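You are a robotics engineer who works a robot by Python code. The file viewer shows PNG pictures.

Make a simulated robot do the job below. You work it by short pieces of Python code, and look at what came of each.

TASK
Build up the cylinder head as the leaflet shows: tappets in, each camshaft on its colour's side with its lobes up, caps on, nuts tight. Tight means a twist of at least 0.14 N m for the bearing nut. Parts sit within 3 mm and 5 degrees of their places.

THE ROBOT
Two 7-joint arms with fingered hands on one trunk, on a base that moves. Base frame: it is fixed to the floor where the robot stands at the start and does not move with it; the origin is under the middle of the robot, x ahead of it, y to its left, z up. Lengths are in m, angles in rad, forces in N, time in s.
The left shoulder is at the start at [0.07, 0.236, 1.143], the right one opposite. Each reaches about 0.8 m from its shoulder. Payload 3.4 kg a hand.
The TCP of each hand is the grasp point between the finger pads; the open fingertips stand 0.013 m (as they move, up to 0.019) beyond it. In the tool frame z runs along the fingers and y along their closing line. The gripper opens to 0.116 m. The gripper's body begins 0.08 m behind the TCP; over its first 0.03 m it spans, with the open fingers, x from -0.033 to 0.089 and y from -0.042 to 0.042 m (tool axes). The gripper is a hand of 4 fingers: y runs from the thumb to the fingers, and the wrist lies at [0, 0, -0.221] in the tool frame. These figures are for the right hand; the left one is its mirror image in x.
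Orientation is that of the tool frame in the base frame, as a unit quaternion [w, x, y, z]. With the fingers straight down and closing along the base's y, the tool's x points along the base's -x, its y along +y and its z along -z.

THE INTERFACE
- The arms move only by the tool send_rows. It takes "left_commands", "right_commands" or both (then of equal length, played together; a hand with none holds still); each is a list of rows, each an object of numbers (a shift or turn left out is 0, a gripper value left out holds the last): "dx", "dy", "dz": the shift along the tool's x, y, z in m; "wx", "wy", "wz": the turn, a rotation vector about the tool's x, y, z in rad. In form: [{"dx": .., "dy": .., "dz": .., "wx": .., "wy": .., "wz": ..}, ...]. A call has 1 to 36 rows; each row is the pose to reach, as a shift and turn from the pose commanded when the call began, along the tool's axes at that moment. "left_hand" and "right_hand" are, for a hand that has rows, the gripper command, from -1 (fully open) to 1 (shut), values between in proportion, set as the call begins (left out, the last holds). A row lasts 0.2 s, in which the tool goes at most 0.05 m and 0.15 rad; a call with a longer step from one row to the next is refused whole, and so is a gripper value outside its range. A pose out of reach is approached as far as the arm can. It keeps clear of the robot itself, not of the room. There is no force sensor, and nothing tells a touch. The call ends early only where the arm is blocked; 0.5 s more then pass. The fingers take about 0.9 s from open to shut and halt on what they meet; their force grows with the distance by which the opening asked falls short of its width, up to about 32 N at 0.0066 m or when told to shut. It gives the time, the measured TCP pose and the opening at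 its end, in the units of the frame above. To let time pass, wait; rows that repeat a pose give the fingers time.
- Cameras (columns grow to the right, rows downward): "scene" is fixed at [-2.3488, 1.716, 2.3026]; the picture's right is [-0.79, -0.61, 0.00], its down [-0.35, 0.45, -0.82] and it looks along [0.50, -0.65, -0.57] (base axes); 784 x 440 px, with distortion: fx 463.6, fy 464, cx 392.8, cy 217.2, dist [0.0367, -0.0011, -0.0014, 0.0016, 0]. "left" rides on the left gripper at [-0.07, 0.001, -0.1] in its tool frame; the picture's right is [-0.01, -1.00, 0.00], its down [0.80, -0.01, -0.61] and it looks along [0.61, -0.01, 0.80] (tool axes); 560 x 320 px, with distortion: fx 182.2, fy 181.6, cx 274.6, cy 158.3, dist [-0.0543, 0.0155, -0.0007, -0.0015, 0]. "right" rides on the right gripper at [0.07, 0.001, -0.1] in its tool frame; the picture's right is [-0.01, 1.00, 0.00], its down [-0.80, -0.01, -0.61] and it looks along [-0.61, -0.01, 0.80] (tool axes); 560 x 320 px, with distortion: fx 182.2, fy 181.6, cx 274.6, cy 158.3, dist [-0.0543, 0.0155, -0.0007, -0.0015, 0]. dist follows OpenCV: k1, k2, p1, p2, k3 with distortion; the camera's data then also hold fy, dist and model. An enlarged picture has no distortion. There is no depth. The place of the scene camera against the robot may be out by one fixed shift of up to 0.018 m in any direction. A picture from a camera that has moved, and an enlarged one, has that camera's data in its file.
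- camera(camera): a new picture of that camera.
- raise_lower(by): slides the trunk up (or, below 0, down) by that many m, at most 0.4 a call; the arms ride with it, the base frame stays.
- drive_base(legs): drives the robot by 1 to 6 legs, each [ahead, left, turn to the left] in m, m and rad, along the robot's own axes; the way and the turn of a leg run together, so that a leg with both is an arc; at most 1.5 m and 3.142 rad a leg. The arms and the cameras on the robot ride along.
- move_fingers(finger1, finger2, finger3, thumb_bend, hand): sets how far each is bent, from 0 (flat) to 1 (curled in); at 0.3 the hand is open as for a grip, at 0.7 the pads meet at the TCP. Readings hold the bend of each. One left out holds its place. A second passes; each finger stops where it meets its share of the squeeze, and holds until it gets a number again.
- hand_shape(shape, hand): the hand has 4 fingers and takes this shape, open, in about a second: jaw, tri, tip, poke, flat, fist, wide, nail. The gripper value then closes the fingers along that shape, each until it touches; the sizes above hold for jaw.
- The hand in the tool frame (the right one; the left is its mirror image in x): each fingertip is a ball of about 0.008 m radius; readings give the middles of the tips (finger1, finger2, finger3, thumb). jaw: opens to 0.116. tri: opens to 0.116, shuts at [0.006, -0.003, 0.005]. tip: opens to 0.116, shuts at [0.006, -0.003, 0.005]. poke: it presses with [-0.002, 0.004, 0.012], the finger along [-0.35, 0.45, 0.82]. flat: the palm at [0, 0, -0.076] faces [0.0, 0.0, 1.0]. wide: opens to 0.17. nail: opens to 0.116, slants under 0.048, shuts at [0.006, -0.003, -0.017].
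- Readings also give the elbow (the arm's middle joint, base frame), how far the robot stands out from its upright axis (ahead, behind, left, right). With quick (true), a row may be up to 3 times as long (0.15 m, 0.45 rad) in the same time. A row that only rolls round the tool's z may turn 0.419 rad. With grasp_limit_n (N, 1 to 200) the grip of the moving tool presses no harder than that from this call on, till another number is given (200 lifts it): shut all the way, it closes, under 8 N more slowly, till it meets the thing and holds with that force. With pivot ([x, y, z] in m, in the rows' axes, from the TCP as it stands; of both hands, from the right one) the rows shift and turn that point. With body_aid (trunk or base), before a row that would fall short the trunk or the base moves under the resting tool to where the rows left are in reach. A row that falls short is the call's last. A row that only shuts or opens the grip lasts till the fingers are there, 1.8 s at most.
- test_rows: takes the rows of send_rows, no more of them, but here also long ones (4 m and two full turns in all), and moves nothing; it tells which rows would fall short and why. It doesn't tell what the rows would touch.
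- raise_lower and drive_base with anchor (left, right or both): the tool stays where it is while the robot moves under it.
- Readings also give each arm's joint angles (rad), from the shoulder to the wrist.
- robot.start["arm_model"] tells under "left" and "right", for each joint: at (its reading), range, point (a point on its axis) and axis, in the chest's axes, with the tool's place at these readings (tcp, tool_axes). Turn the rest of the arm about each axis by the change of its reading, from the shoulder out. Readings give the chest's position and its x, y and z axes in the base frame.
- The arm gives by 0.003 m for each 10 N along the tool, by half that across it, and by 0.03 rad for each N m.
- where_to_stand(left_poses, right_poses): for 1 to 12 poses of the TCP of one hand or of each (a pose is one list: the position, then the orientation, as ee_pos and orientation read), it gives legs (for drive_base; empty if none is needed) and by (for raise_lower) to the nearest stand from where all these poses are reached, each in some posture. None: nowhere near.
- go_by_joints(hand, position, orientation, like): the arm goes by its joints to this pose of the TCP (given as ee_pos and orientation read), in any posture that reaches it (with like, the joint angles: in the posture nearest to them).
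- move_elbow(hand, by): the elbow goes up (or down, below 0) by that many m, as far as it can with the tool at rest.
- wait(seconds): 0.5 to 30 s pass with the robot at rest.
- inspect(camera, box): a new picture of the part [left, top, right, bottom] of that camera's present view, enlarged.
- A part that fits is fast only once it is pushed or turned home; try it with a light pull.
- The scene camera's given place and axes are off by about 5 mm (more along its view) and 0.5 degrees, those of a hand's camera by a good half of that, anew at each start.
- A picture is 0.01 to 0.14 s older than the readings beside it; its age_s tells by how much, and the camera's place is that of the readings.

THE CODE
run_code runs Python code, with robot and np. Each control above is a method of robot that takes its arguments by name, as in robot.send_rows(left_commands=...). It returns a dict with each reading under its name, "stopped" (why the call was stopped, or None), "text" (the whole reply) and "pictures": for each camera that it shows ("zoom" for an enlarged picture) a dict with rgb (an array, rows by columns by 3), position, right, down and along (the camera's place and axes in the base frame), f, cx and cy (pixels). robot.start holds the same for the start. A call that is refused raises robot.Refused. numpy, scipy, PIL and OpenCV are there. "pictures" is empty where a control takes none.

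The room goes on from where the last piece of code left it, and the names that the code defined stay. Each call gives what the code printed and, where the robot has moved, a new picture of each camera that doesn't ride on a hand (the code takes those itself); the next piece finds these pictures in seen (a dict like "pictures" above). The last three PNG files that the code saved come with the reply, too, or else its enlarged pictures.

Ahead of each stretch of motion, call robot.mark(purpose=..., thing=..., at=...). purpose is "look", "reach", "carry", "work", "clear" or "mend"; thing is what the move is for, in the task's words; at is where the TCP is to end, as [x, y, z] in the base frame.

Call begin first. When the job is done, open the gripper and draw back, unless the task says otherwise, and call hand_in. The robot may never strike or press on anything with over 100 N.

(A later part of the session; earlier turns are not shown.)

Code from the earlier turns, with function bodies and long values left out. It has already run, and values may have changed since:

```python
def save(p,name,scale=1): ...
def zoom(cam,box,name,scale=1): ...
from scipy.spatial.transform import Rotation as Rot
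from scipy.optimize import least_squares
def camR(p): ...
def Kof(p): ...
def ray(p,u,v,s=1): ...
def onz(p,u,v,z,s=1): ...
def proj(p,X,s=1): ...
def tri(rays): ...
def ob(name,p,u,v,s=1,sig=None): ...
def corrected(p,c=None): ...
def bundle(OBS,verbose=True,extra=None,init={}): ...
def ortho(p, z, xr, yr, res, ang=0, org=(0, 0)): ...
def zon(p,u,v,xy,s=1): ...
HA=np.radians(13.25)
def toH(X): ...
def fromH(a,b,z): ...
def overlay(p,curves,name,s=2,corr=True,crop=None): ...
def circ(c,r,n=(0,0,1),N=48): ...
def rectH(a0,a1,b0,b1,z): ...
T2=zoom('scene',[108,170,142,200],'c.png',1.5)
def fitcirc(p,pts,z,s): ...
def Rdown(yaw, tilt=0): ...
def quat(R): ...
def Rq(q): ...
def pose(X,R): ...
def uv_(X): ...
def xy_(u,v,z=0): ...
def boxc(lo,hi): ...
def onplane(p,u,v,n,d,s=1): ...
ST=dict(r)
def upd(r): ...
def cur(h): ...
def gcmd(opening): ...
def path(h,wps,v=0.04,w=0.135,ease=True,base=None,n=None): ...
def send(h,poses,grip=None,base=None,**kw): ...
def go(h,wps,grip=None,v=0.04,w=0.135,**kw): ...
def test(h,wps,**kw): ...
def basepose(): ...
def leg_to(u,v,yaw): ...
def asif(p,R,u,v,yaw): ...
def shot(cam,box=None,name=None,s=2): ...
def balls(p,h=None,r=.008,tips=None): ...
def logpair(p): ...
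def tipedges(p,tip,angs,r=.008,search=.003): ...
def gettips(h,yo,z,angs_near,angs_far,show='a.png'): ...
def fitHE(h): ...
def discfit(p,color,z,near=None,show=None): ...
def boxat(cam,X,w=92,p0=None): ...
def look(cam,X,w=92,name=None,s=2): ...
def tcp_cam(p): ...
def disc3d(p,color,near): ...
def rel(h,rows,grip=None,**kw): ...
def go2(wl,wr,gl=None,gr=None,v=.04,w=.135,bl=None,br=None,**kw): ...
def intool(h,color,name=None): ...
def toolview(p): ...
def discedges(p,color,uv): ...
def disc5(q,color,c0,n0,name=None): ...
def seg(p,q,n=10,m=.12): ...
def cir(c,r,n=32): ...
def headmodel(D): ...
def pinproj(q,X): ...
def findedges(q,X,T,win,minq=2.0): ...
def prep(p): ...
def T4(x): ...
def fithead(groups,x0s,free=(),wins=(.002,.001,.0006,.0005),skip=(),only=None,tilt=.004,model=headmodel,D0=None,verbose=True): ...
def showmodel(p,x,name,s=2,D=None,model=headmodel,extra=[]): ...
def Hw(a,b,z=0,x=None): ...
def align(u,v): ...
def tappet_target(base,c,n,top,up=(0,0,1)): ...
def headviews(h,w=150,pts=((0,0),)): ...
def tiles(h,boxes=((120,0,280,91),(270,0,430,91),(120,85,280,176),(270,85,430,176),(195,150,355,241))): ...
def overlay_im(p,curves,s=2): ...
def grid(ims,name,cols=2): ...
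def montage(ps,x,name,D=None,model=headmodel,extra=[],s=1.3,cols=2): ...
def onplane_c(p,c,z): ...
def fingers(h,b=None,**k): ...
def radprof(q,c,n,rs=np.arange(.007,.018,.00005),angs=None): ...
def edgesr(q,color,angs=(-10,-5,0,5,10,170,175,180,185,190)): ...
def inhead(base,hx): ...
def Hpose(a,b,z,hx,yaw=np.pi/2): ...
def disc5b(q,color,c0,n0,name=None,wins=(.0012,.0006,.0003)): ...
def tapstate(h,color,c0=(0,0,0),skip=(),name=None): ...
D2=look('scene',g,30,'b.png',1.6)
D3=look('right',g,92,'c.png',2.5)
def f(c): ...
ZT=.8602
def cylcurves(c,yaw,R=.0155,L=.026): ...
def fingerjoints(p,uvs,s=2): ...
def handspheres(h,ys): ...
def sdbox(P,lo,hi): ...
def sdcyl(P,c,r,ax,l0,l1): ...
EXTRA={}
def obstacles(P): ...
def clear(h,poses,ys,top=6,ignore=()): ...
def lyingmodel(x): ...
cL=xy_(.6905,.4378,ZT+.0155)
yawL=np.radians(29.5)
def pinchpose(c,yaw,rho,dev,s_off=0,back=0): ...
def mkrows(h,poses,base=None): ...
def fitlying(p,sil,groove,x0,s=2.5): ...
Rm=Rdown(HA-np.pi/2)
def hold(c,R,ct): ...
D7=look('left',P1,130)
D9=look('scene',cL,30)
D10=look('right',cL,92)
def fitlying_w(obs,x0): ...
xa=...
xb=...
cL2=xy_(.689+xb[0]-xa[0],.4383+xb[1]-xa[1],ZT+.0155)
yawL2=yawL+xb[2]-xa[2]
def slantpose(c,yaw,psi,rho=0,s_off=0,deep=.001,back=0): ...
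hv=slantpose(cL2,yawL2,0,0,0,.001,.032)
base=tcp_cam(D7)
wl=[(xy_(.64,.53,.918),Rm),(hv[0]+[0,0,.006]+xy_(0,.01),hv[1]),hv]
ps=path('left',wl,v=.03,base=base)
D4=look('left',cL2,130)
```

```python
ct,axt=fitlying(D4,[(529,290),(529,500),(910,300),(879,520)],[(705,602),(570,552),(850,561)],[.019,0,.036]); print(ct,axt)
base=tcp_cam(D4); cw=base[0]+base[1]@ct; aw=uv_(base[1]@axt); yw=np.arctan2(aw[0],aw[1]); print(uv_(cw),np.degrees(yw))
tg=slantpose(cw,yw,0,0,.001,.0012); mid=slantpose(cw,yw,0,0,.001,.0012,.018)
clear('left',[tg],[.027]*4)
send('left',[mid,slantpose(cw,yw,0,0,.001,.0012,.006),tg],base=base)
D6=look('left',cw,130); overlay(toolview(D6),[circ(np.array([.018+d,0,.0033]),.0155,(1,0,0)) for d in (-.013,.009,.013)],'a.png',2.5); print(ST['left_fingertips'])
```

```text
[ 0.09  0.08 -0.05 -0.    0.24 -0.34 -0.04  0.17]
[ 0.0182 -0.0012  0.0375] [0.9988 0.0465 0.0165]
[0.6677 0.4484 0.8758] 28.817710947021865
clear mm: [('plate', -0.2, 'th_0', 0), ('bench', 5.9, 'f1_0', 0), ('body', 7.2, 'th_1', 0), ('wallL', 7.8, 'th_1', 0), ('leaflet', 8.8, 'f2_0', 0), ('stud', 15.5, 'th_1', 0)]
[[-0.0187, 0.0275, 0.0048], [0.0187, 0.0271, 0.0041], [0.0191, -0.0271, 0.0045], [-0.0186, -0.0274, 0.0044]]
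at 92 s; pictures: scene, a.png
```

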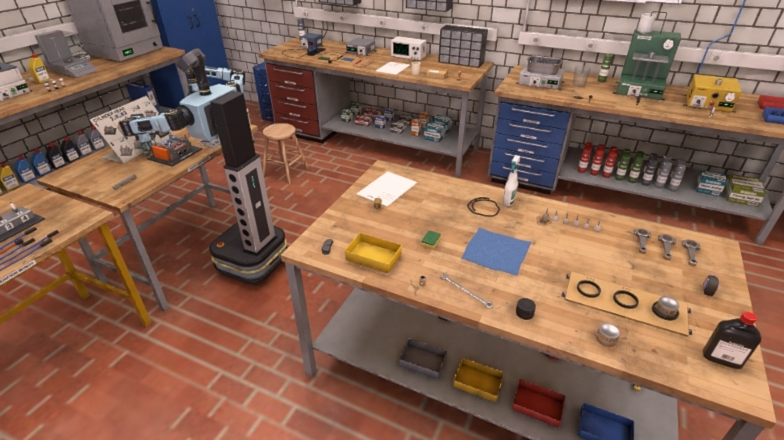

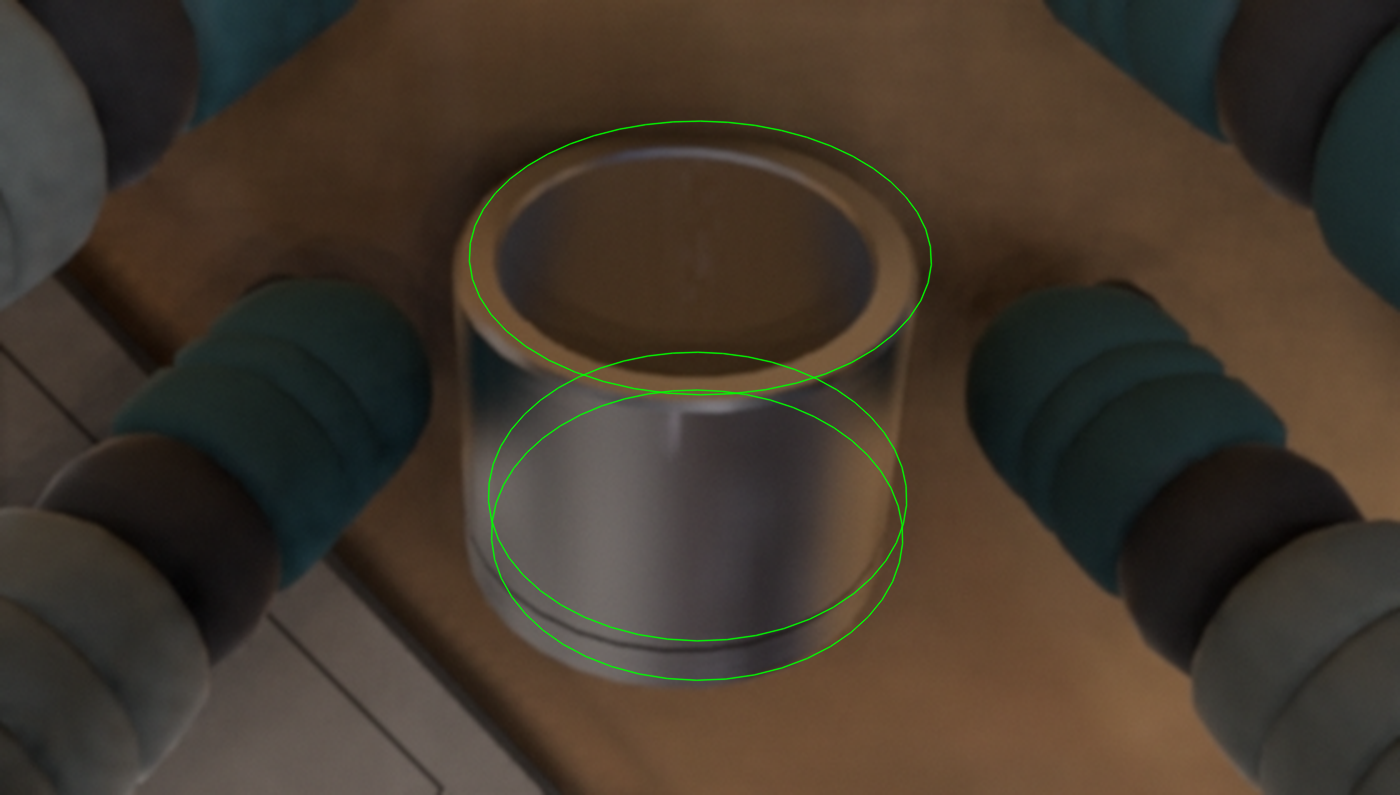

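```python
print(fitlying(D6,[(455,280),(466,520),(919,280),(880,540)],[(675,650),(540,610),(830,611)],[.019,0,.004]))
fingers('left',.64)
rel('left',[(0,0,-.004),(0,0,-.01)])
D6=look('left',cw+[0,0,.01],130,'a.png',2.5); print(ST['left_fingertips'],ST['time_s'])
```

```text
[ 0.1   0.   -0.03 -0.13 -0.03 -0.17  0.24 -0.  ]
(array([0.0181, 0.0012, 0.0025]), array([ 0.9993,  0.0365, -0.0003]))
left [0.64, 0.6, 0.61, 0.64] [[-0.0188, 0.0167, 0.0056], [0.0189, 0.0218, 0.0063], [0.0184, -0.0212, 0.0058], [-0.0182, -0.0168, 0.0049]] 0.019 93.3
[[-0.0188, 0.0167, 0.0056], [0.0189, 0.0218, 0.0063], [0.0184, -0.0212, 0.0058], [-0.0182, -0.0168, 0.0049]] 94.1
at 94 s; pictures: scene, a.png
```

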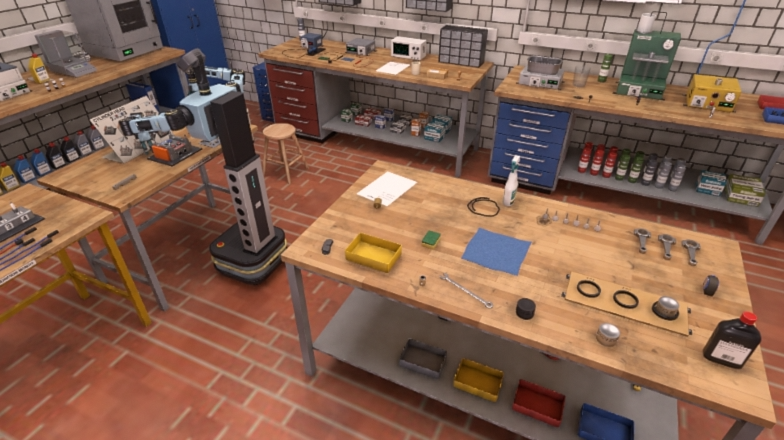

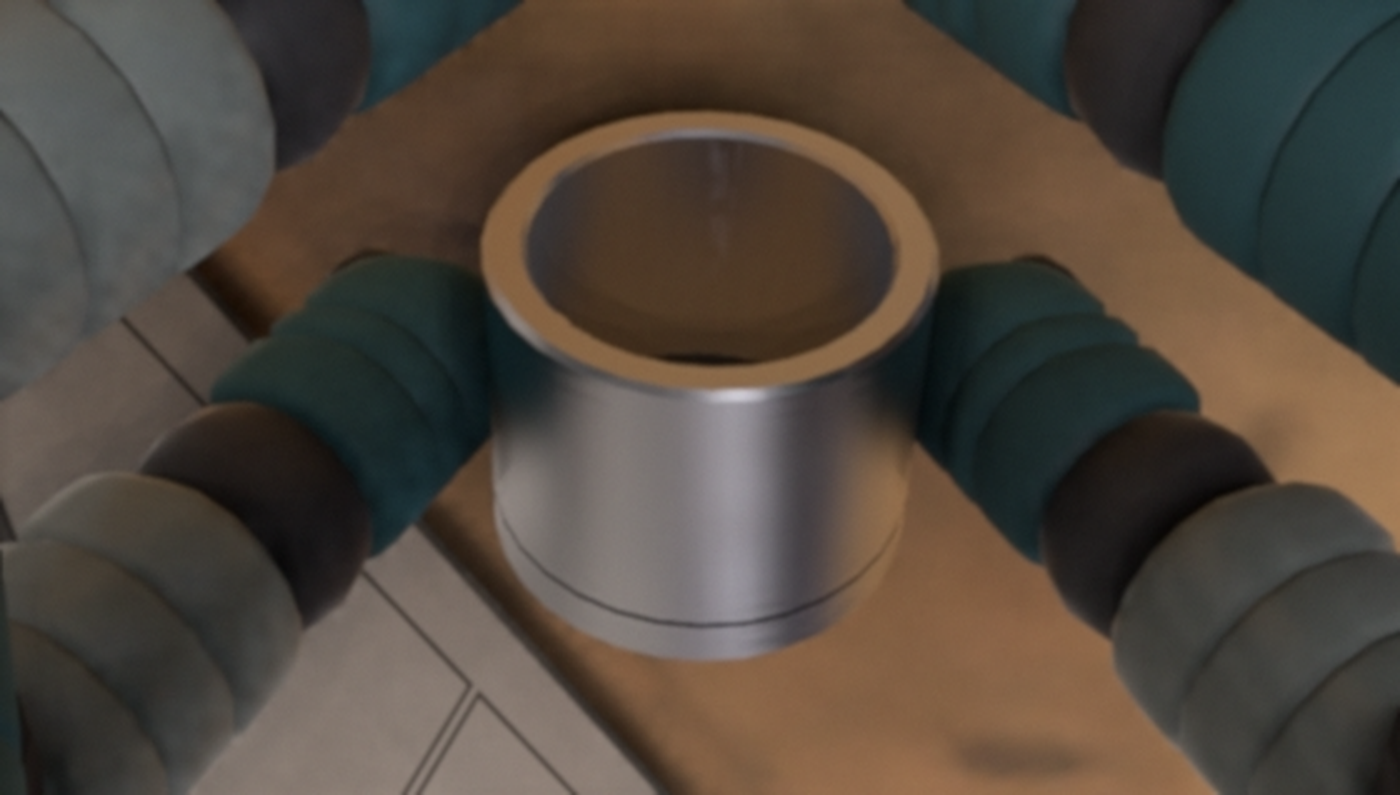

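```python
ct,axt=fitlying(D6,[(482,250),(495,500),(940,265),(906,500)],[(705,625),(560,580),(860,576)],[.019,0,.004]);print(ct,axt)
base=tcp_cam(D6); cw=base[0]+base[1]@ct; print(uv_(cw))
P1=xy_(.63,.58,ZT+.0158)
wl=[hold(xy_(.662,.52,ZT+.029),Rdown(HA-np.radians(100)),ct),hold(P1+xy_(.003,-.005,.01),Rm,ct),hold(P1+[0,0,.0005],Rm,ct)]
clear('left',path('left',wl,v=.005,w=.03,base=base),[.017,.022,.022,.017])
send('left',path('left',wl,v=.03,base=base),base=base)
D7=look('left',P1,130); overlay(toolview(D7),[circ(ct+axt*d,.0155,axt) for d in (-.013,.009,.013)],'a.png',2.5); print(ST['left_fingertips'],tcp_cam(D7)[0]-wl[-1][0],ST['left_joint angles'])
D8=look('scene',P1,40,'b.png',1.6)
```

```text
[ 0.07 -0.01  0.03 -0.06  0.1  -0.14  0.01  0.06]
[0.0177 0.0002 0.0028] [0.9996 0.0269 0.0062]
[0.6671 0.4482 0.8844]
clear mm: [('bench', 6.1, 'f1_0', 29), ('wallL', 10.6, 'th_1', 0), ('body', 10.8, 'th_1', 0), ('plate', 11.7, 'th_0', 0), ('leaflet', 16.0, 'f2_0', 4), ('stud', 18.4, 'th_1', 0)]
[[-0.0188, 0.0167, 0.0056], [0.0189, 0.0218, 0.0063], [0.0184, -0.0212, 0.0058], [-0.0182, -0.0168, 0.0049]] [-0.0008  0.0025 -0.0011] [1.374, 0.836, -1.684, 1.524, -1.689, 1.311, -2.44]
at 96 s; pictures: scene, a.png, b.png
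```

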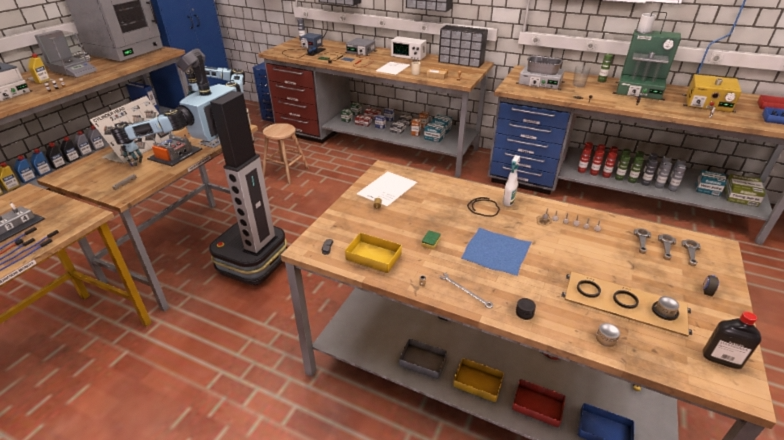

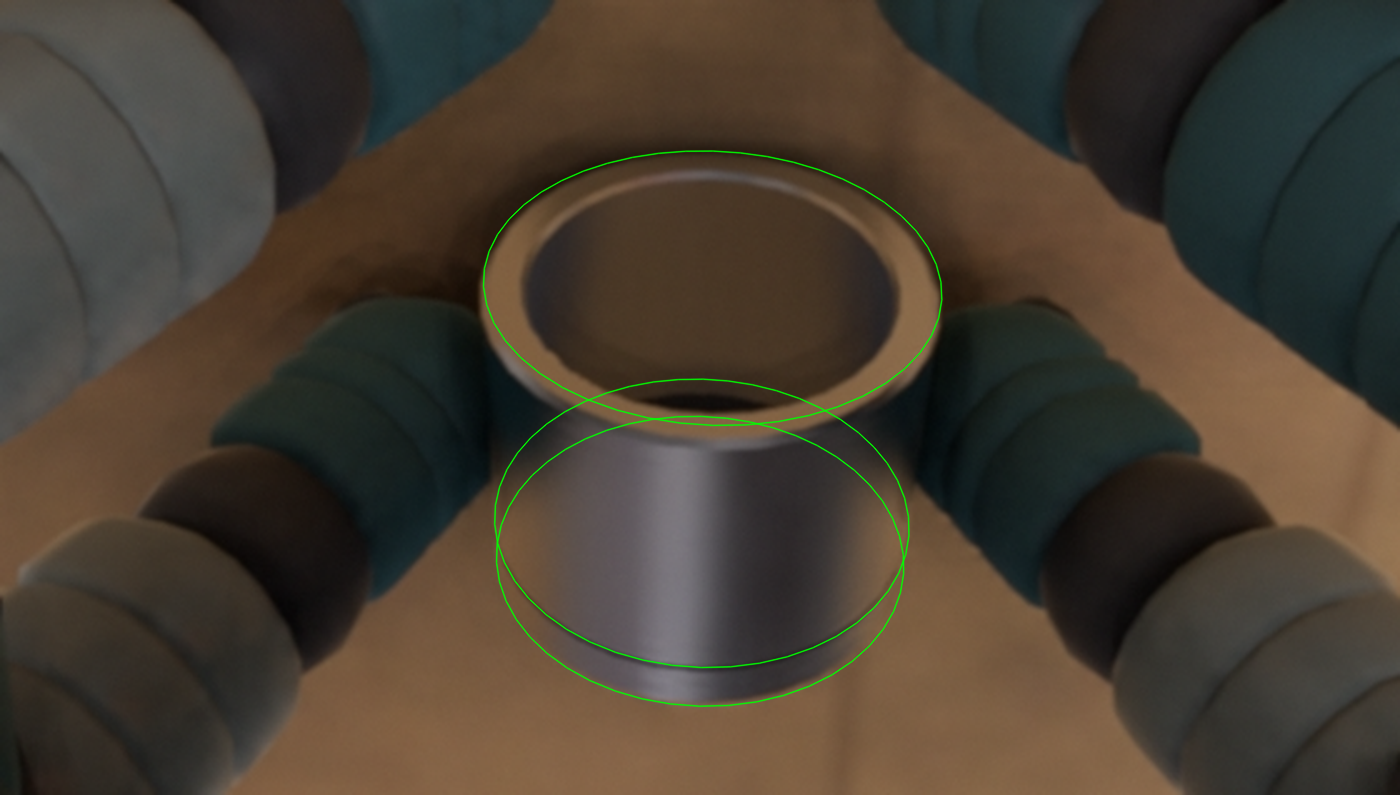

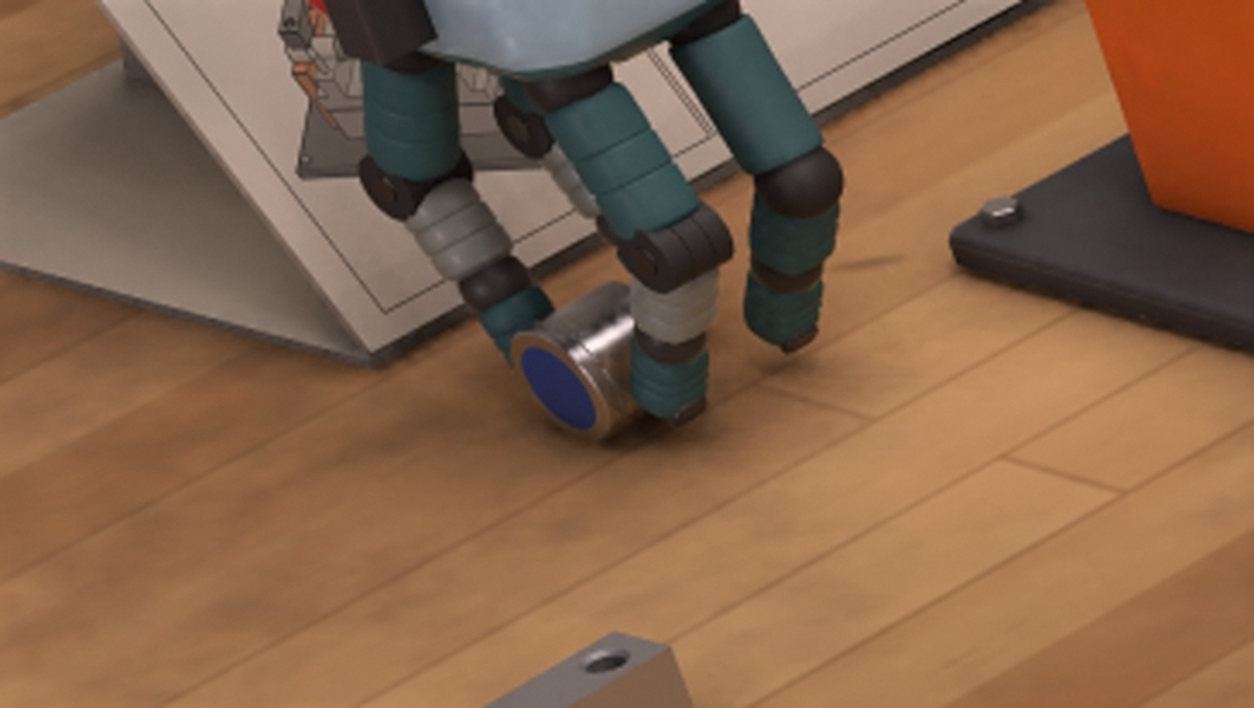

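```python
base=tcp_cam(D7); cw=base[0]+base[1]@ct; print(uv_(cw)); cw[2]=ZT+.0155
aw=uv_(base[1]@axt); yw=np.arctan2(aw[0],aw[1]); print(np.degrees(yw))
wl=[slantpose(cw,yw,np.radians(a),0,.001+.003*a/70,.0005) for a in (0,18,36,54,70)]
ps=path('left',wl,base=base);print(len(ps)); clear('left',ps,[.027]*4); test('left',wl); print(uv_(wl[-1][0]-wl[-1][1][:,2]*.221))
```

```text
[0.6299 0.5826 0.8754]
1.7910361102940864
11
clear mm: [('bench', 6.5, 'f2_0', 3), ('leaflet', 30.5, 'f2_0', 10), ('plate', 37.5, 'th_0', 0), ('orange', 40.1, 'camera', 0), ('wallL', 49.4, 'camera', 0), ('body', 53.8, 'camera', 0)]
left hand would fall short: row 7, 8, 9, 10, 11 (row 7: joint 7 at its end (1 is at the shoulder); short by 0.003 m and 0.157 rad; another posture of the arm reaches the last pose; with body_aid the robot looks for a place from which the rows are in reach)
left fingertips at the last pose, as now bent (base frame): [[0.499, 0.704, 0.912], [0.502, 0.717, 0.875], [0.46, 0.708, 0.875], [0.466, 0.697, 0.91]]
[0.6364 0.7919 0.9702]
at 96 s; pictures: scene
```

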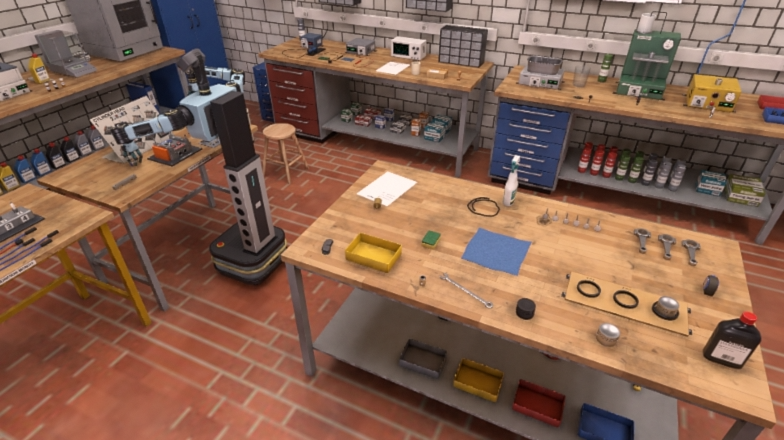

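```python
capL=[onz(corrected(T2),365,349,ZT+.0215,1.5),onz(corrected(T2),765,115,ZT+.0215,1.5)];print([uv_(a) for a in capL])
def sdcap(P,h1,h2):
    m=(h1+h2)/2;e=(h1-h2)/np.linalg.norm(h1-h2);f=np.cross([0,0,1],e);Q=np.c_[(P-m)@e,(P-m)@f,P[:,2]-m[2]];return sdbox(Q,(-.075,-.0085,-.0215),(.075,.0085,0))
EXTRA['capL']=lambda P,Q: sdcap(P,*capL)
for y2 in (-35,-50):
    y2=np.radians(y2); c2=cw+xy_(-.005,0); R2=Rdown(HA-np.pi/2-y2+yw)
    w1=[hold(c2+[0,0,.006],Rdown(HA-np.pi/2-y2/2),ct),hold(c2+[0,0,.0005],R2,ct)]
    wl=[slantpose(c2,y2,np.radians(a),0,.001+.003*a/70,.0005) for a in (18,36,54,70)]
    clear('left',path('left',w1+wl,base=base),[.027]*4); test('left',w1+wl)
```

```text
[array([0.5013, 0.8179, 0.8817]), array([0.5053, 0.6903, 0.8817])]
clear mm: [('bench', 5.0, 'f2_0', 5), ('capL', 23.9, 'wrist', 14), ('plate', 26.4, 'th_0', 4), ('leaflet', 26.8, 'f1_0', 4), ('orange', 43.6, 'camera', 0), ('wallL', 47.9, 'camera', 0)]
every row is in reach
left fingertips at the last pose, as now bent (base frame): [[0.494, 0.715, 0.911], [0.489, 0.727, 0.875], [0.46, 0.695, 0.875], [0.471, 0.69, 0.91]]
clear mm: [('bench', 5.0, 'f2_0', 7), ('capL', 14.1, 'backbox', 16), ('leaflet', 24.5, 'f1_0', 6), ('plate', 27.7, 'th_0', 5), ('orange', 43.5, 'camera', 0), ('wallL', 47.8, 'camera', 0)]
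every row is in reach
left fingertips at the last pose, as now bent (base frame): [[0.492, 0.72, 0.911], [0.484, 0.73, 0.875], [0.464, 0.691, 0.875], [0.476, 0.689, 0.91]]
at 96 s; pictures: scene
```

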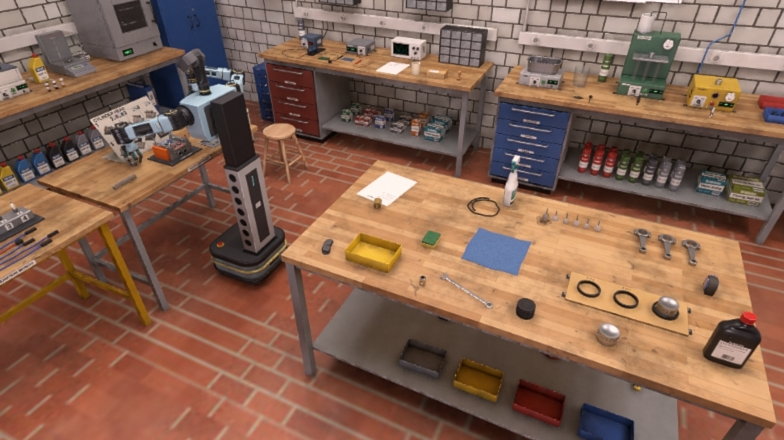

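```python
y2=np.radians(-38); c2=cw+xy_(-.003,0); R2=Rdown(HA-np.pi/2-y2+yw)
w1=[hold(c2+[0,0,.004],Rdown(HA-np.pi/2-y2/2),ct),hold(c2+[0,0,.0003],R2,ct)]
send('left',path('left',w1,base=base),base=base)
rel('left',[(0,0,0)],grip=gcmd(.038))
D7=look('left',c2,130); overlay(toolview(D7),[circ(ct+axt*d,.0155,axt) for d in (-.013,.009,.013)],'a.png',2.5); print(ST['left_fingertips'],ST['left_joint angles'])
```

```text
[[-0.0182, 0.0212, 0.0053], [0.0189, 0.0274, 0.0061], [0.0188, -0.0259, 0.0065], [-0.0182, -0.0228, 0.0054]] [1.391, 0.822, -1.691, 1.492, -1.682, 1.306, -1.758]
at 98 s; pictures: scene, a.png
```

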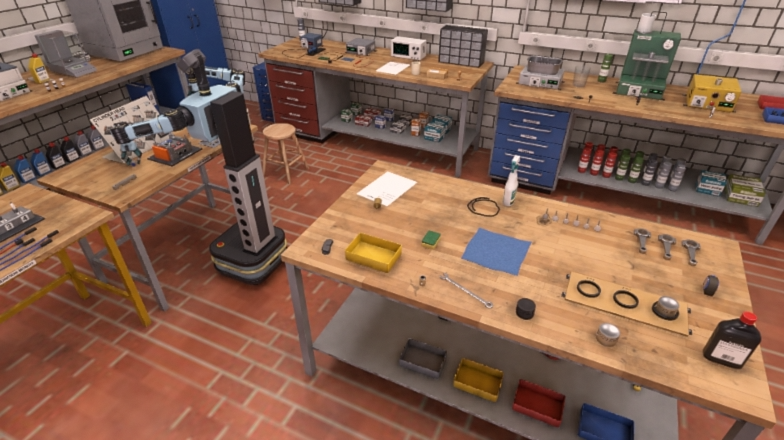

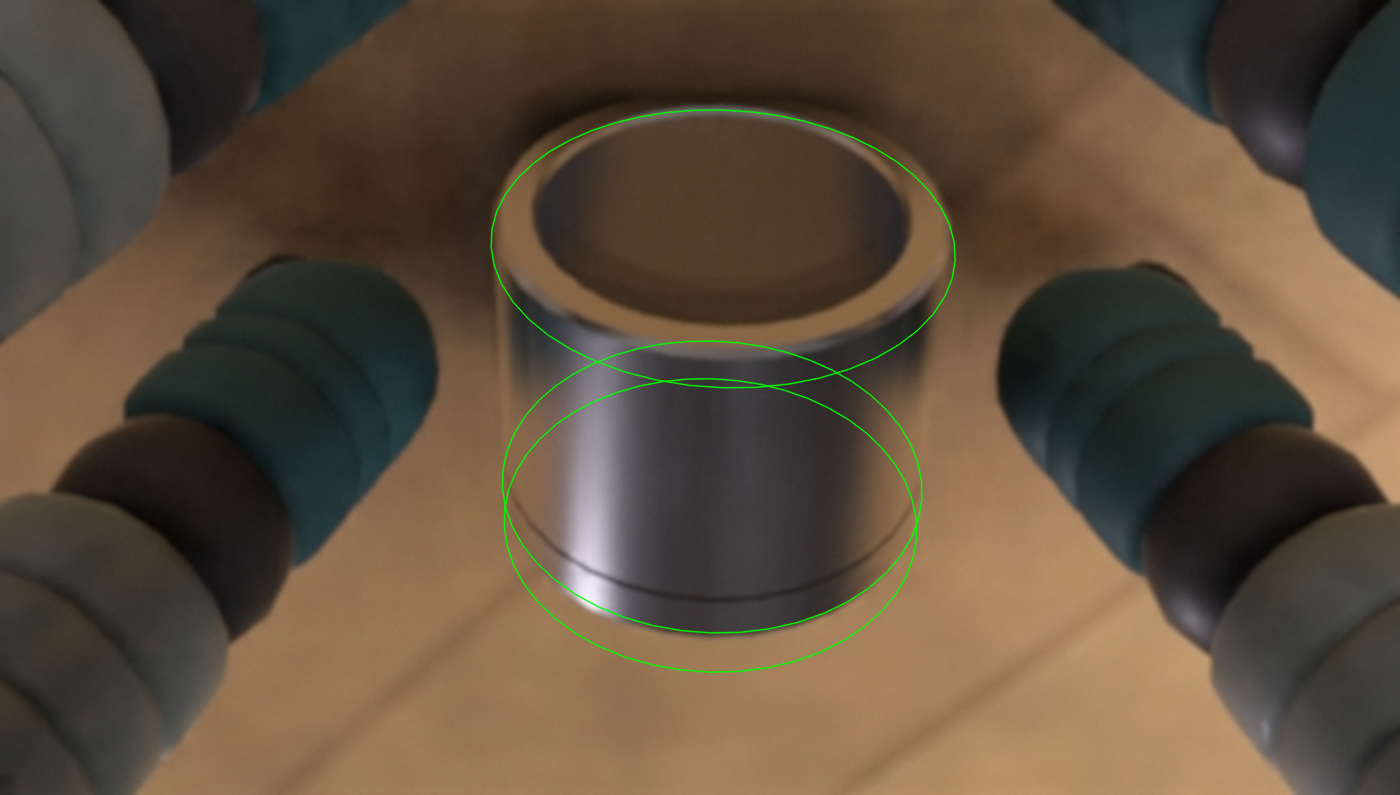

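```python
ct,axt=fitlying(D7,[(494,240),(503,480),(950,240),(919,480)],[(712,599),(570,562),(860,556)],[.017,0,.005]);print(ct,axt)
base=tcp_cam(D7); cw=base[0]+base[1]@ct; aw=uv_(base[1]@axt); yw=np.arctan2(aw[0],aw[1]); print(uv_(cw),np.degrees(yw))
wl=[slantpose(cw,yw,np.radians(a),0,.002+.002*a/70,.0003) for a in (18,36,54,70)]
ps=path('left',wl,base=base); clear('left',ps,[.027]*4); r=test('left',wl)
if 'every row' in r['text']:
    send('left',ps,base=base)
    D8=look('left',cw,130); ax=xy_(np.sin(yw),np.cos(yw)); overlay(D8,[circ(cw+ax*d,.0155,ax) for d in (-.013,.009,.013)],'a.png',2.5); print(ST['left_joint angles'],ST['left_elbow'])
    D9=look('scene',cw,70,'b.png',1.6)
```

```text
[-0.13 -0.01  0.03  0.14 -0.01  0.22 -0.24 -0.  ]
[0.0167 0.0004 0.0049] [ 0.9996  0.0272 -0.0004]
[0.6286 0.5789 0.8758] -38.233147897035835
clear mm: [('bench', 6.8, 'f2_0', 3), ('capL', 23.1, 'wrist', 10), ('leaflet', 25.7, 'f1_0', 0), ('plate', 26.3, 'th_0', 0), ('orange', 59.5, 'th_1', 0), ('body', 69.1, 'th_1', 0)]
every row is in reach
left fingertips at the last pose, as now bent (base frame): [[0.501, 0.723, 0.911], [0.493, 0.734, 0.875], [0.458, 0.689, 0.875], [0.469, 0.683, 0.91]]
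[-0.103, 0.773, -0.054, 1.587, -1.152, 0.852, -3.014] [0.0214, 0.7657, 1.0307]
at 102 s; pictures: scene, a.png, b.png
```

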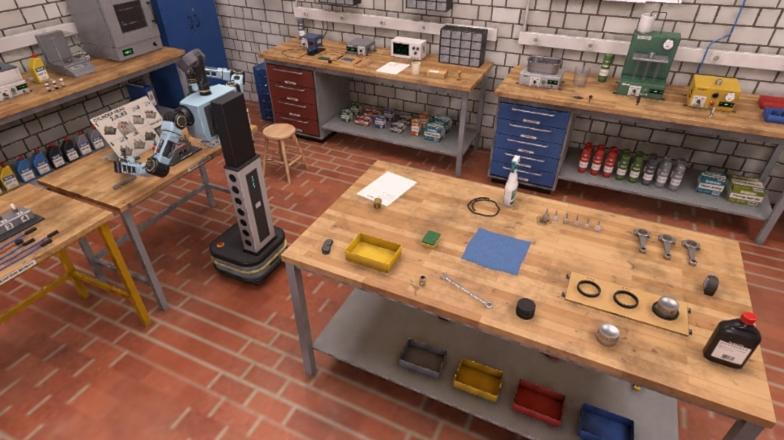

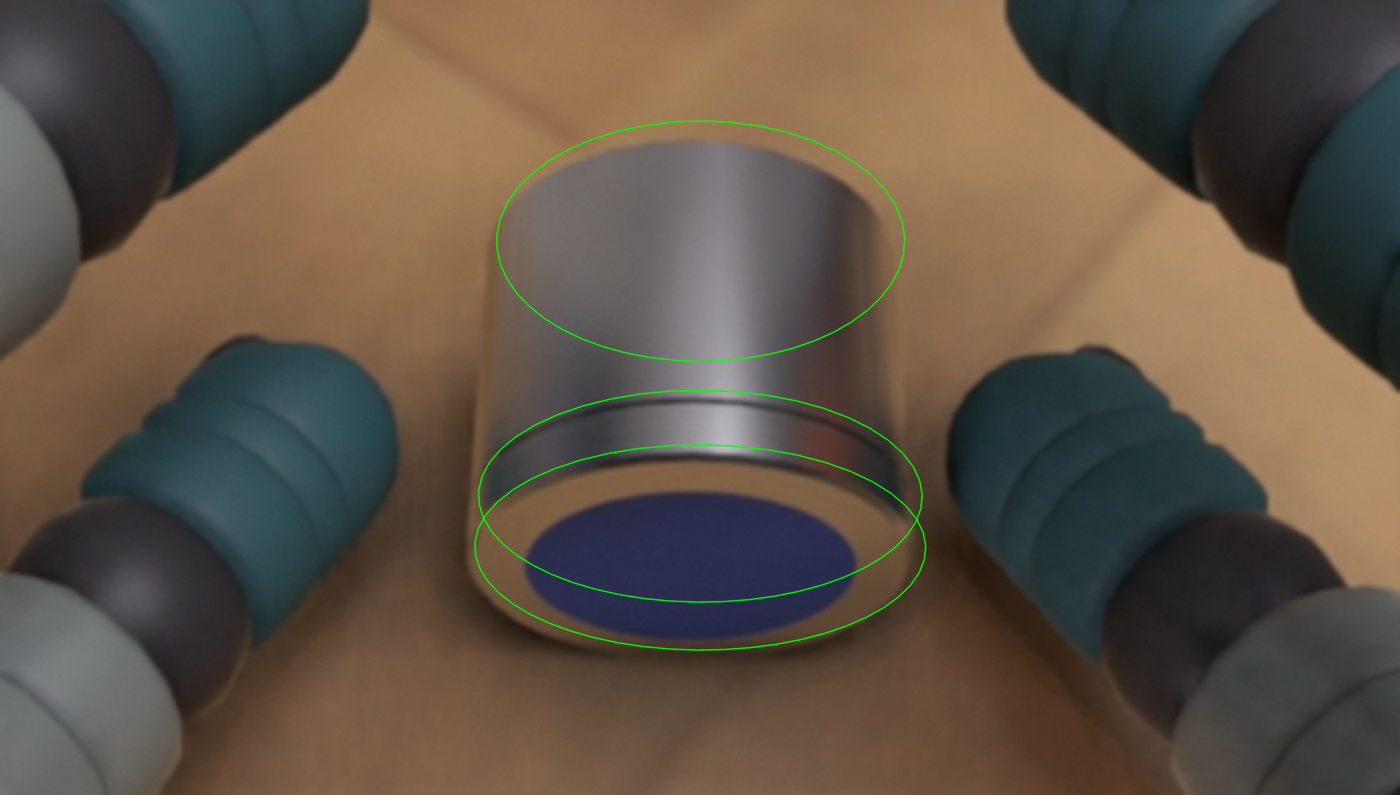

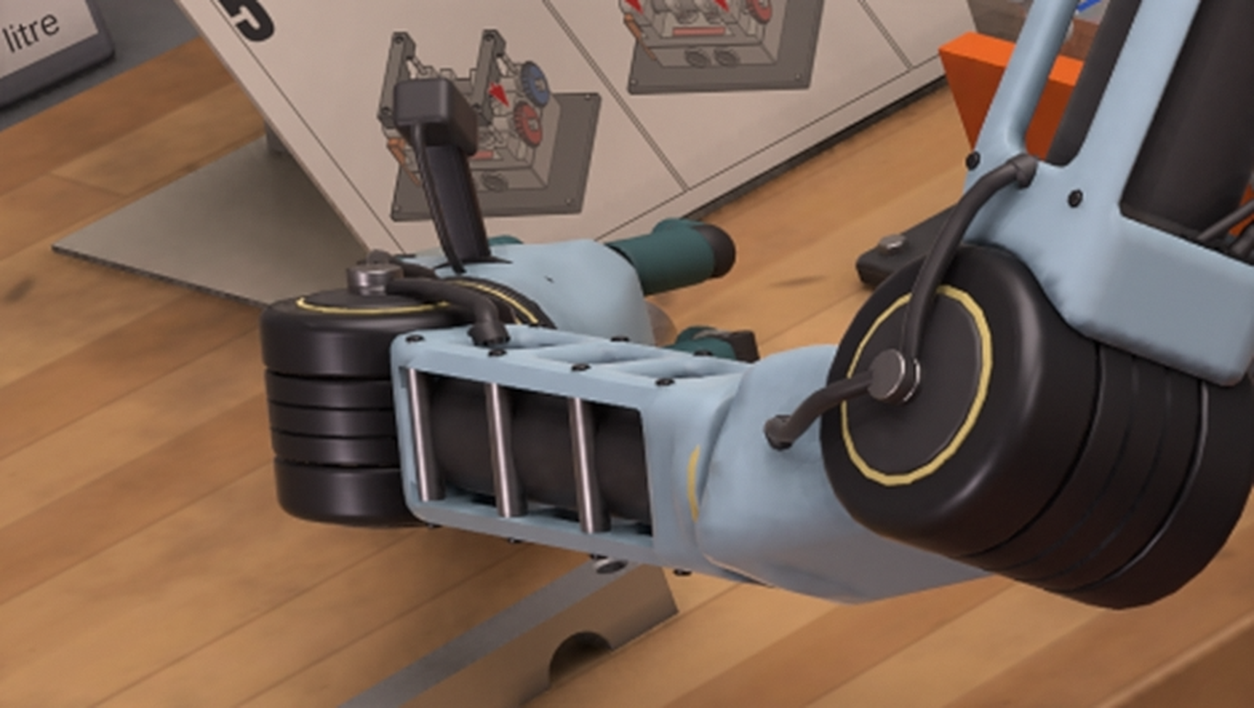

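```python
base=tcp_cam(D8); R=base[1]
A=look('left',cw,92); q=toolview(A)
c,n,e,k=disc5(q,'blue',R.T@(cw+ax*.013-base[0]),R.T@ax/abs((R.T@ax)[2])); c,n,e,k=disc5b(q,'blue',c,n,'a.png'); print(c,n,e,k,'world',uv_(base[0]+R@c),uv_(R@n))
pin=np.array([.019,0,.0053]); d=pin-c; s_=-(d@n); off=d+s_*n; print('pinch below top',s_,'offset from axis (tool)',off,'world',uv_(R@off))
```

```text
[ 0.022  -0.001  -0.0044] [ 0.3367 -0.0034 -0.9416] 0.03143293348338264 120 world [0.6208 0.5898 0.8743] [-0.6244  0.7811  0.002 ]
pinch below top 0.010092223392591571 offset from axis (tool) [0.0004 0.001  0.0002] world [ 0.0008  0.0006 -0.0005]
at 102 s; pictures: a.png
```

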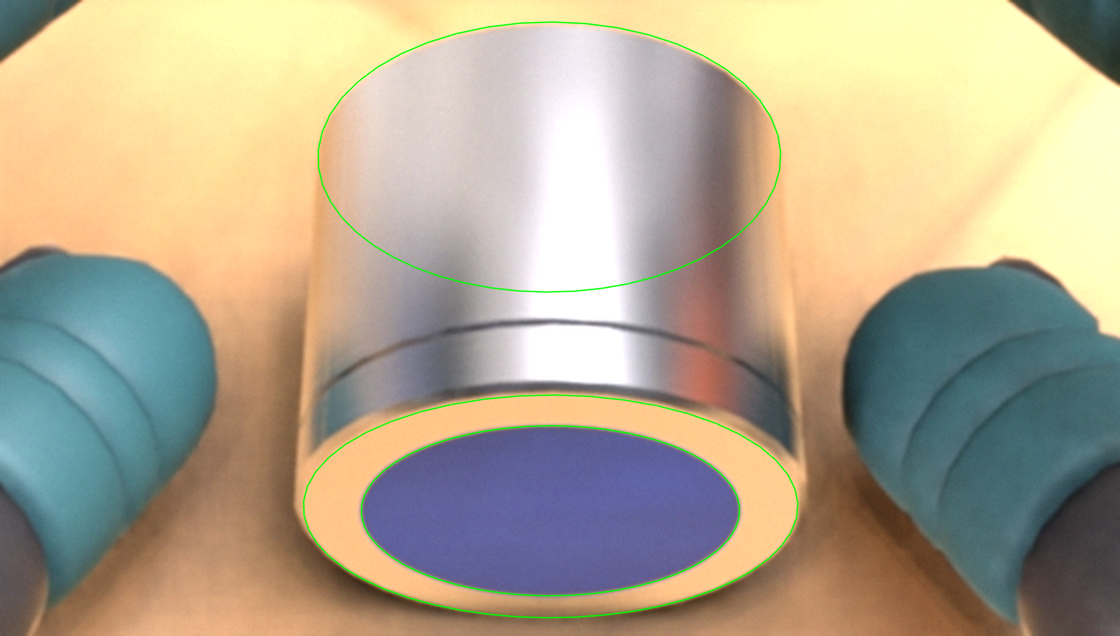

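```python
fingers('left',finger1=.6,thumb_bend=.6,finger2=.64,finger3=.64)
A=look('left',cw,92); base=tcp_cam(A); c,n,e,k=disc5b(toolview(A),'blue',c,n); print(c,n,e,k)
pw=base[0]+base[1]@pin
def swing(psi,yaw,z):
    p,R=slantpose(np.r_[pw[:2],z],np.radians(yaw),np.radians(psi),0,0,0); return np.r_[pw[:2],z]-R@pin,R
y0=np.degrees(yw)
wl=[swing(66,y0,pw[2]+.009),swing(40,y0,ZT+.028),swing(15,y0*.6,ZT+.028),swing(-12,0,ZT+.024)]
ps=path('left',wl,base=base); clear('left',ps,[.022]*4); r=test('left',wl)
if 'every row' in r['text']:
    send('left',ps,base=base)
    A=look('left',pw+[0,0,.015],92); base=tcp_cam(A); c,n,e,k=disc5(toolview(A),'blue',c,n/abs(n[2])); c,n,e,k=disc5b(toolview(A),'blue',c,n,'a.png'); R=base[1]
    print(c,n,e,k,'world',uv_(base[0]+R@c),uv_(R@n),ST['left_joint angles'])
```

```text
left [0.6, 0.61, 0.6, 0.61] [[-0.0189, 0.0226, 0.0051], [0.0187, 0.0211, 0.0058], [0.0184, -0.0215, 0.0063], [-0.018, -0.0224, 0.0051]] 0.0298 103.0
[ 0.0224 -0.0003 -0.0045] [ 0.3377 -0.0044 -0.9412] 0.028771076062339203 120
clear mm: [('bench', 8.4, 'f1_0', 13), ('wallL', 24.4, 'camera', 13), ('orange', 27.5, 'camera', 13), ('body', 28.1, 'camera', 13), ('stud', 29.7, 'camera', 13), ('plate', 34.3, 'th_0', 11)]
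every row is in reach
left fingertips at the last pose, as now bent (base frame): [[0.509, 0.679, 0.876], [0.499, 0.715, 0.883], [0.457, 0.705, 0.883], [0.465, 0.669, 0.876]]
[ 0.0224 -0.0004 -0.004 ] [ 0.3422 -0.0041 -0.9396] 0.052050792132857654 120 world [0.6264 0.5843 0.8956] [-0.0021  0.1389  0.9903] [0.923, 0.674, -1.054, 1.552, -2.225, 1.763, -2.435]
at 106 s; pictures: scene, a.png
```

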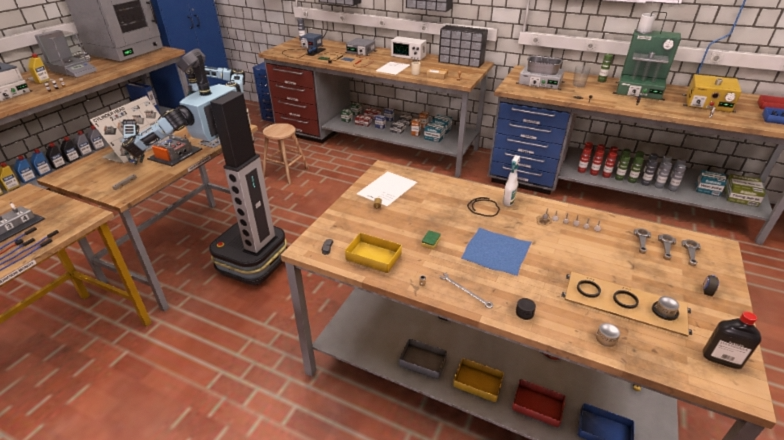

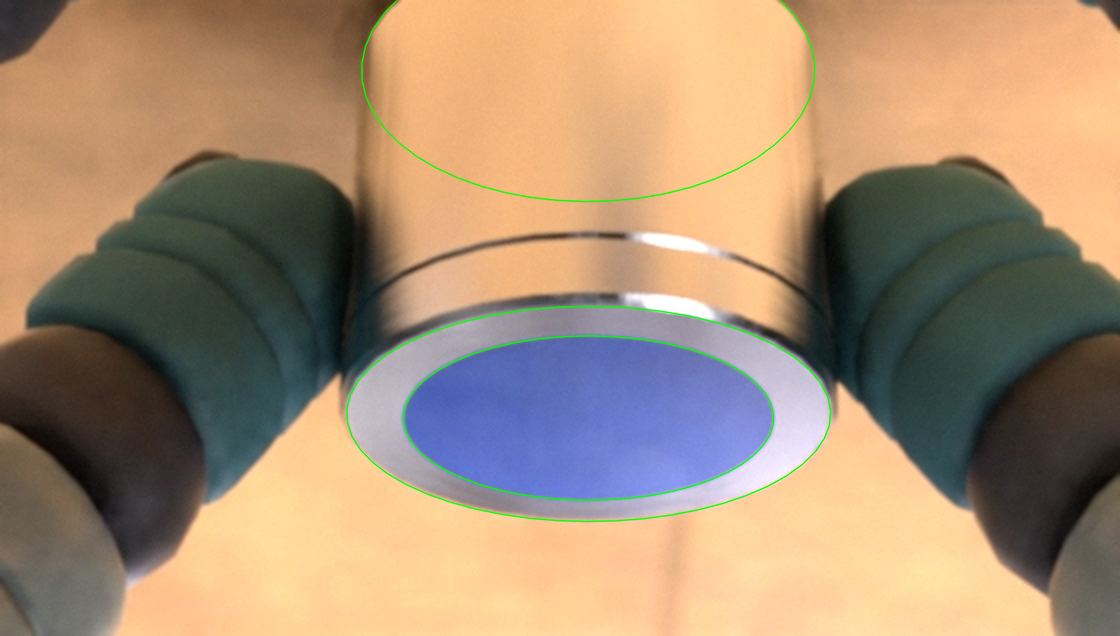

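```python
t,R=base; low=(t+R@c)[2]-.026*(R@n)[2]-.0155*np.hypot(*(R@n)[:2]); dz=low-(ZT+.0002); print(dz)
send('left',[(t-[0,0,dz*.6],R),(t-[0,0,dz],R)],base=base)
fingers('left',finger1=.5,thumb_bend=.5,finger2=.565,finger3=.565)
A=look('left',pw,92); base=tcp_cam(A); c,n,e,k=disc5(toolview(A),'blue',c,n/abs(n[2])); c,n,e,k=disc5b(toolview(A),'blue',c,n,'a.png'); t,R=base
top=t+R@c; print(c,n,e,k,'world',uv_(top),uv_(R@n))
```

```text
0.007284955332482079
left [0.5, 0.56, 0.56, 0.5] [[-0.0188, 0.0367, 0.005], [0.0181, 0.0288, 0.0053], [0.0194, -0.0291, 0.0053], [-0.018, -0.0373, 0.0042]] 0.0583 108.3
[ 0.0195 -0.0004 -0.0025] [ 0.2031 -0.0031 -0.9792] 0.054640039586394906 120 world [0.6259 0.5814 0.8871] [-0.0006 -0.007   1.    ]
at 108 s; pictures: scene, a.png
```

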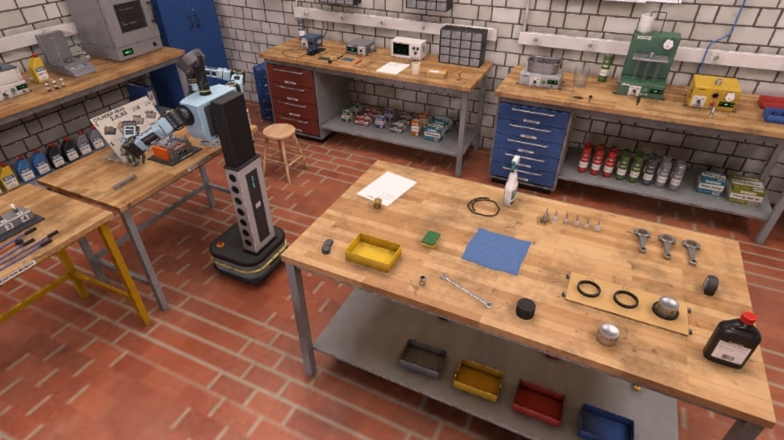

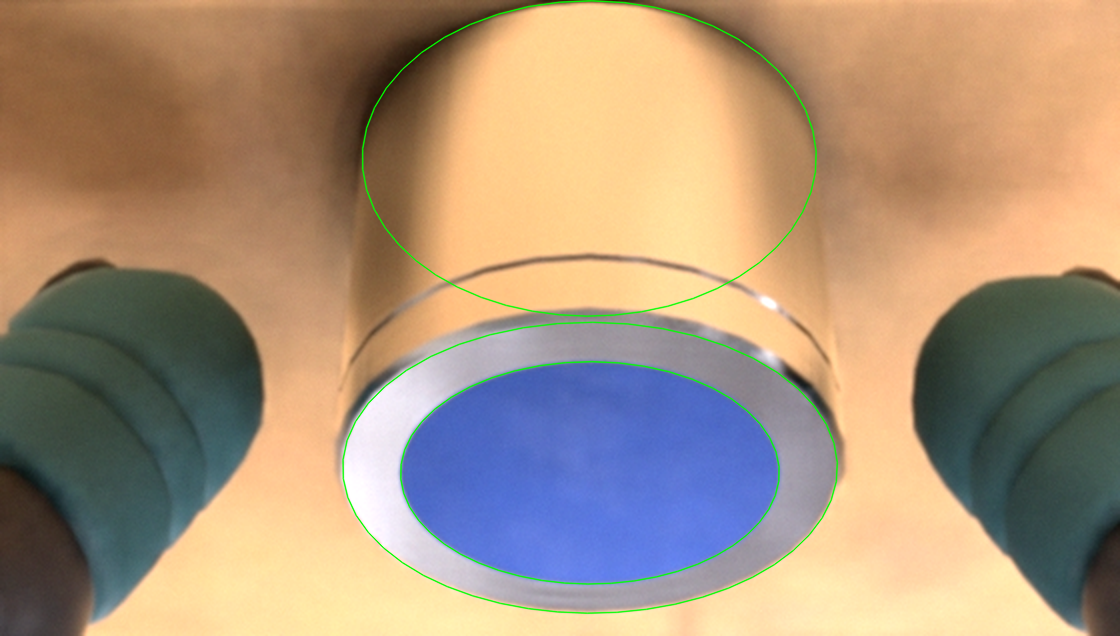

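```python
R2=align(R@n,np.array([0,0,1.])).T@Rm  # square to the tappet as the camera sees it
tg=(top-R2@np.array([.019,0,-.0008]),R2)
send('left',path('left',[tg],base=base),base=base)
A=look('left',top,92); c,n,e,k=disc5(toolview(A),'blue',[.019,0,0],[0,0,-1]); c,n,e,k=disc5b(toolview(A),'blue',c,n); print(c,n,e,k)
d=c-np.array([.019,0,-.0008])
if np.linalg.norm(d)<.004:
    if abs(d[0])>.0007 or abs(d[2])>.001: rel('left',[d])
    fingers('left',finger2=.64,finger3=.64)
    A=look('left',top,92); base=tcp_cam(A); c,n,e,k=disc5b(toolview(A),'blue',[.019,0,-.0008],n,'a.png',wins=(.002,.0012,.0006,.0003)); print(c,n,e,k)
    tl=tappet_target((base[0],Rm),c,n,Hw(.036,.021,.036))
    wl=[(base[0]+[0,0,.03],base[1]),(xy_(.60,.53,1.015),Rm),(xy_(.56,.41,1.04),tl[1]),(tl[0]+[0,0,.045],tl[1]),tl]
    ps=path('left',wl,v=.005,w=.03,base=base); clear('left',ps,[.037,.0215,.0215,.037]); test('left',wl)
    print('tappet clear',{k:round(float(v.min())*1000-15.5,1) for k,v in obstacles(np.array([p+R_@(c-n*.013) for p,R_ in ps[:-8]])).items()})
```

```text
[ 0.0196 -0.0002 -0.001 ] [ 0.0047  0.0006 -1.    ] 0.05953709144459364 120
left [0.5, 0.61, 0.6, 0.5] [[-0.019, 0.0368, 0.0051], [0.0187, 0.0209, 0.0053], [0.0188, -0.022, 0.0049], [-0.018, -0.0373, 0.0042]] 0.0592 110.6
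[ 0.019  -0.0005 -0.0013] [ 0.0051  0.0011 -1.    ] 0.06884400243192239 120
clear mm: [('bench', 13.8, 'th_0', 0), ('body', 21.5, 'th_0', 75), ('wallL', 24.3, 'f2_0', 75), ('stud', 26.5, 'f2_1', 75), ('wallR', 28.2, 'th_0', 75), ('plate', 33.7, 'th_0', 0)]
every row is in reach
left fingertips at the last pose, as now bent (base frame): [[0.495, 0.476, 0.962], [0.471, 0.51, 0.961], [0.429, 0.5, 0.962], [0.423, 0.46, 0.963]]
tappet clear {'bench': 0.1, 'plate': 63.5, 'body': 44.1, 'wallL': 32.0, 'wallR': 66.4, 'orange': 60.2, 'stud': 29.1, 'leaflet': 55.0, 'capL': 135.3}
at 111 s; pictures: scene, a.png
```

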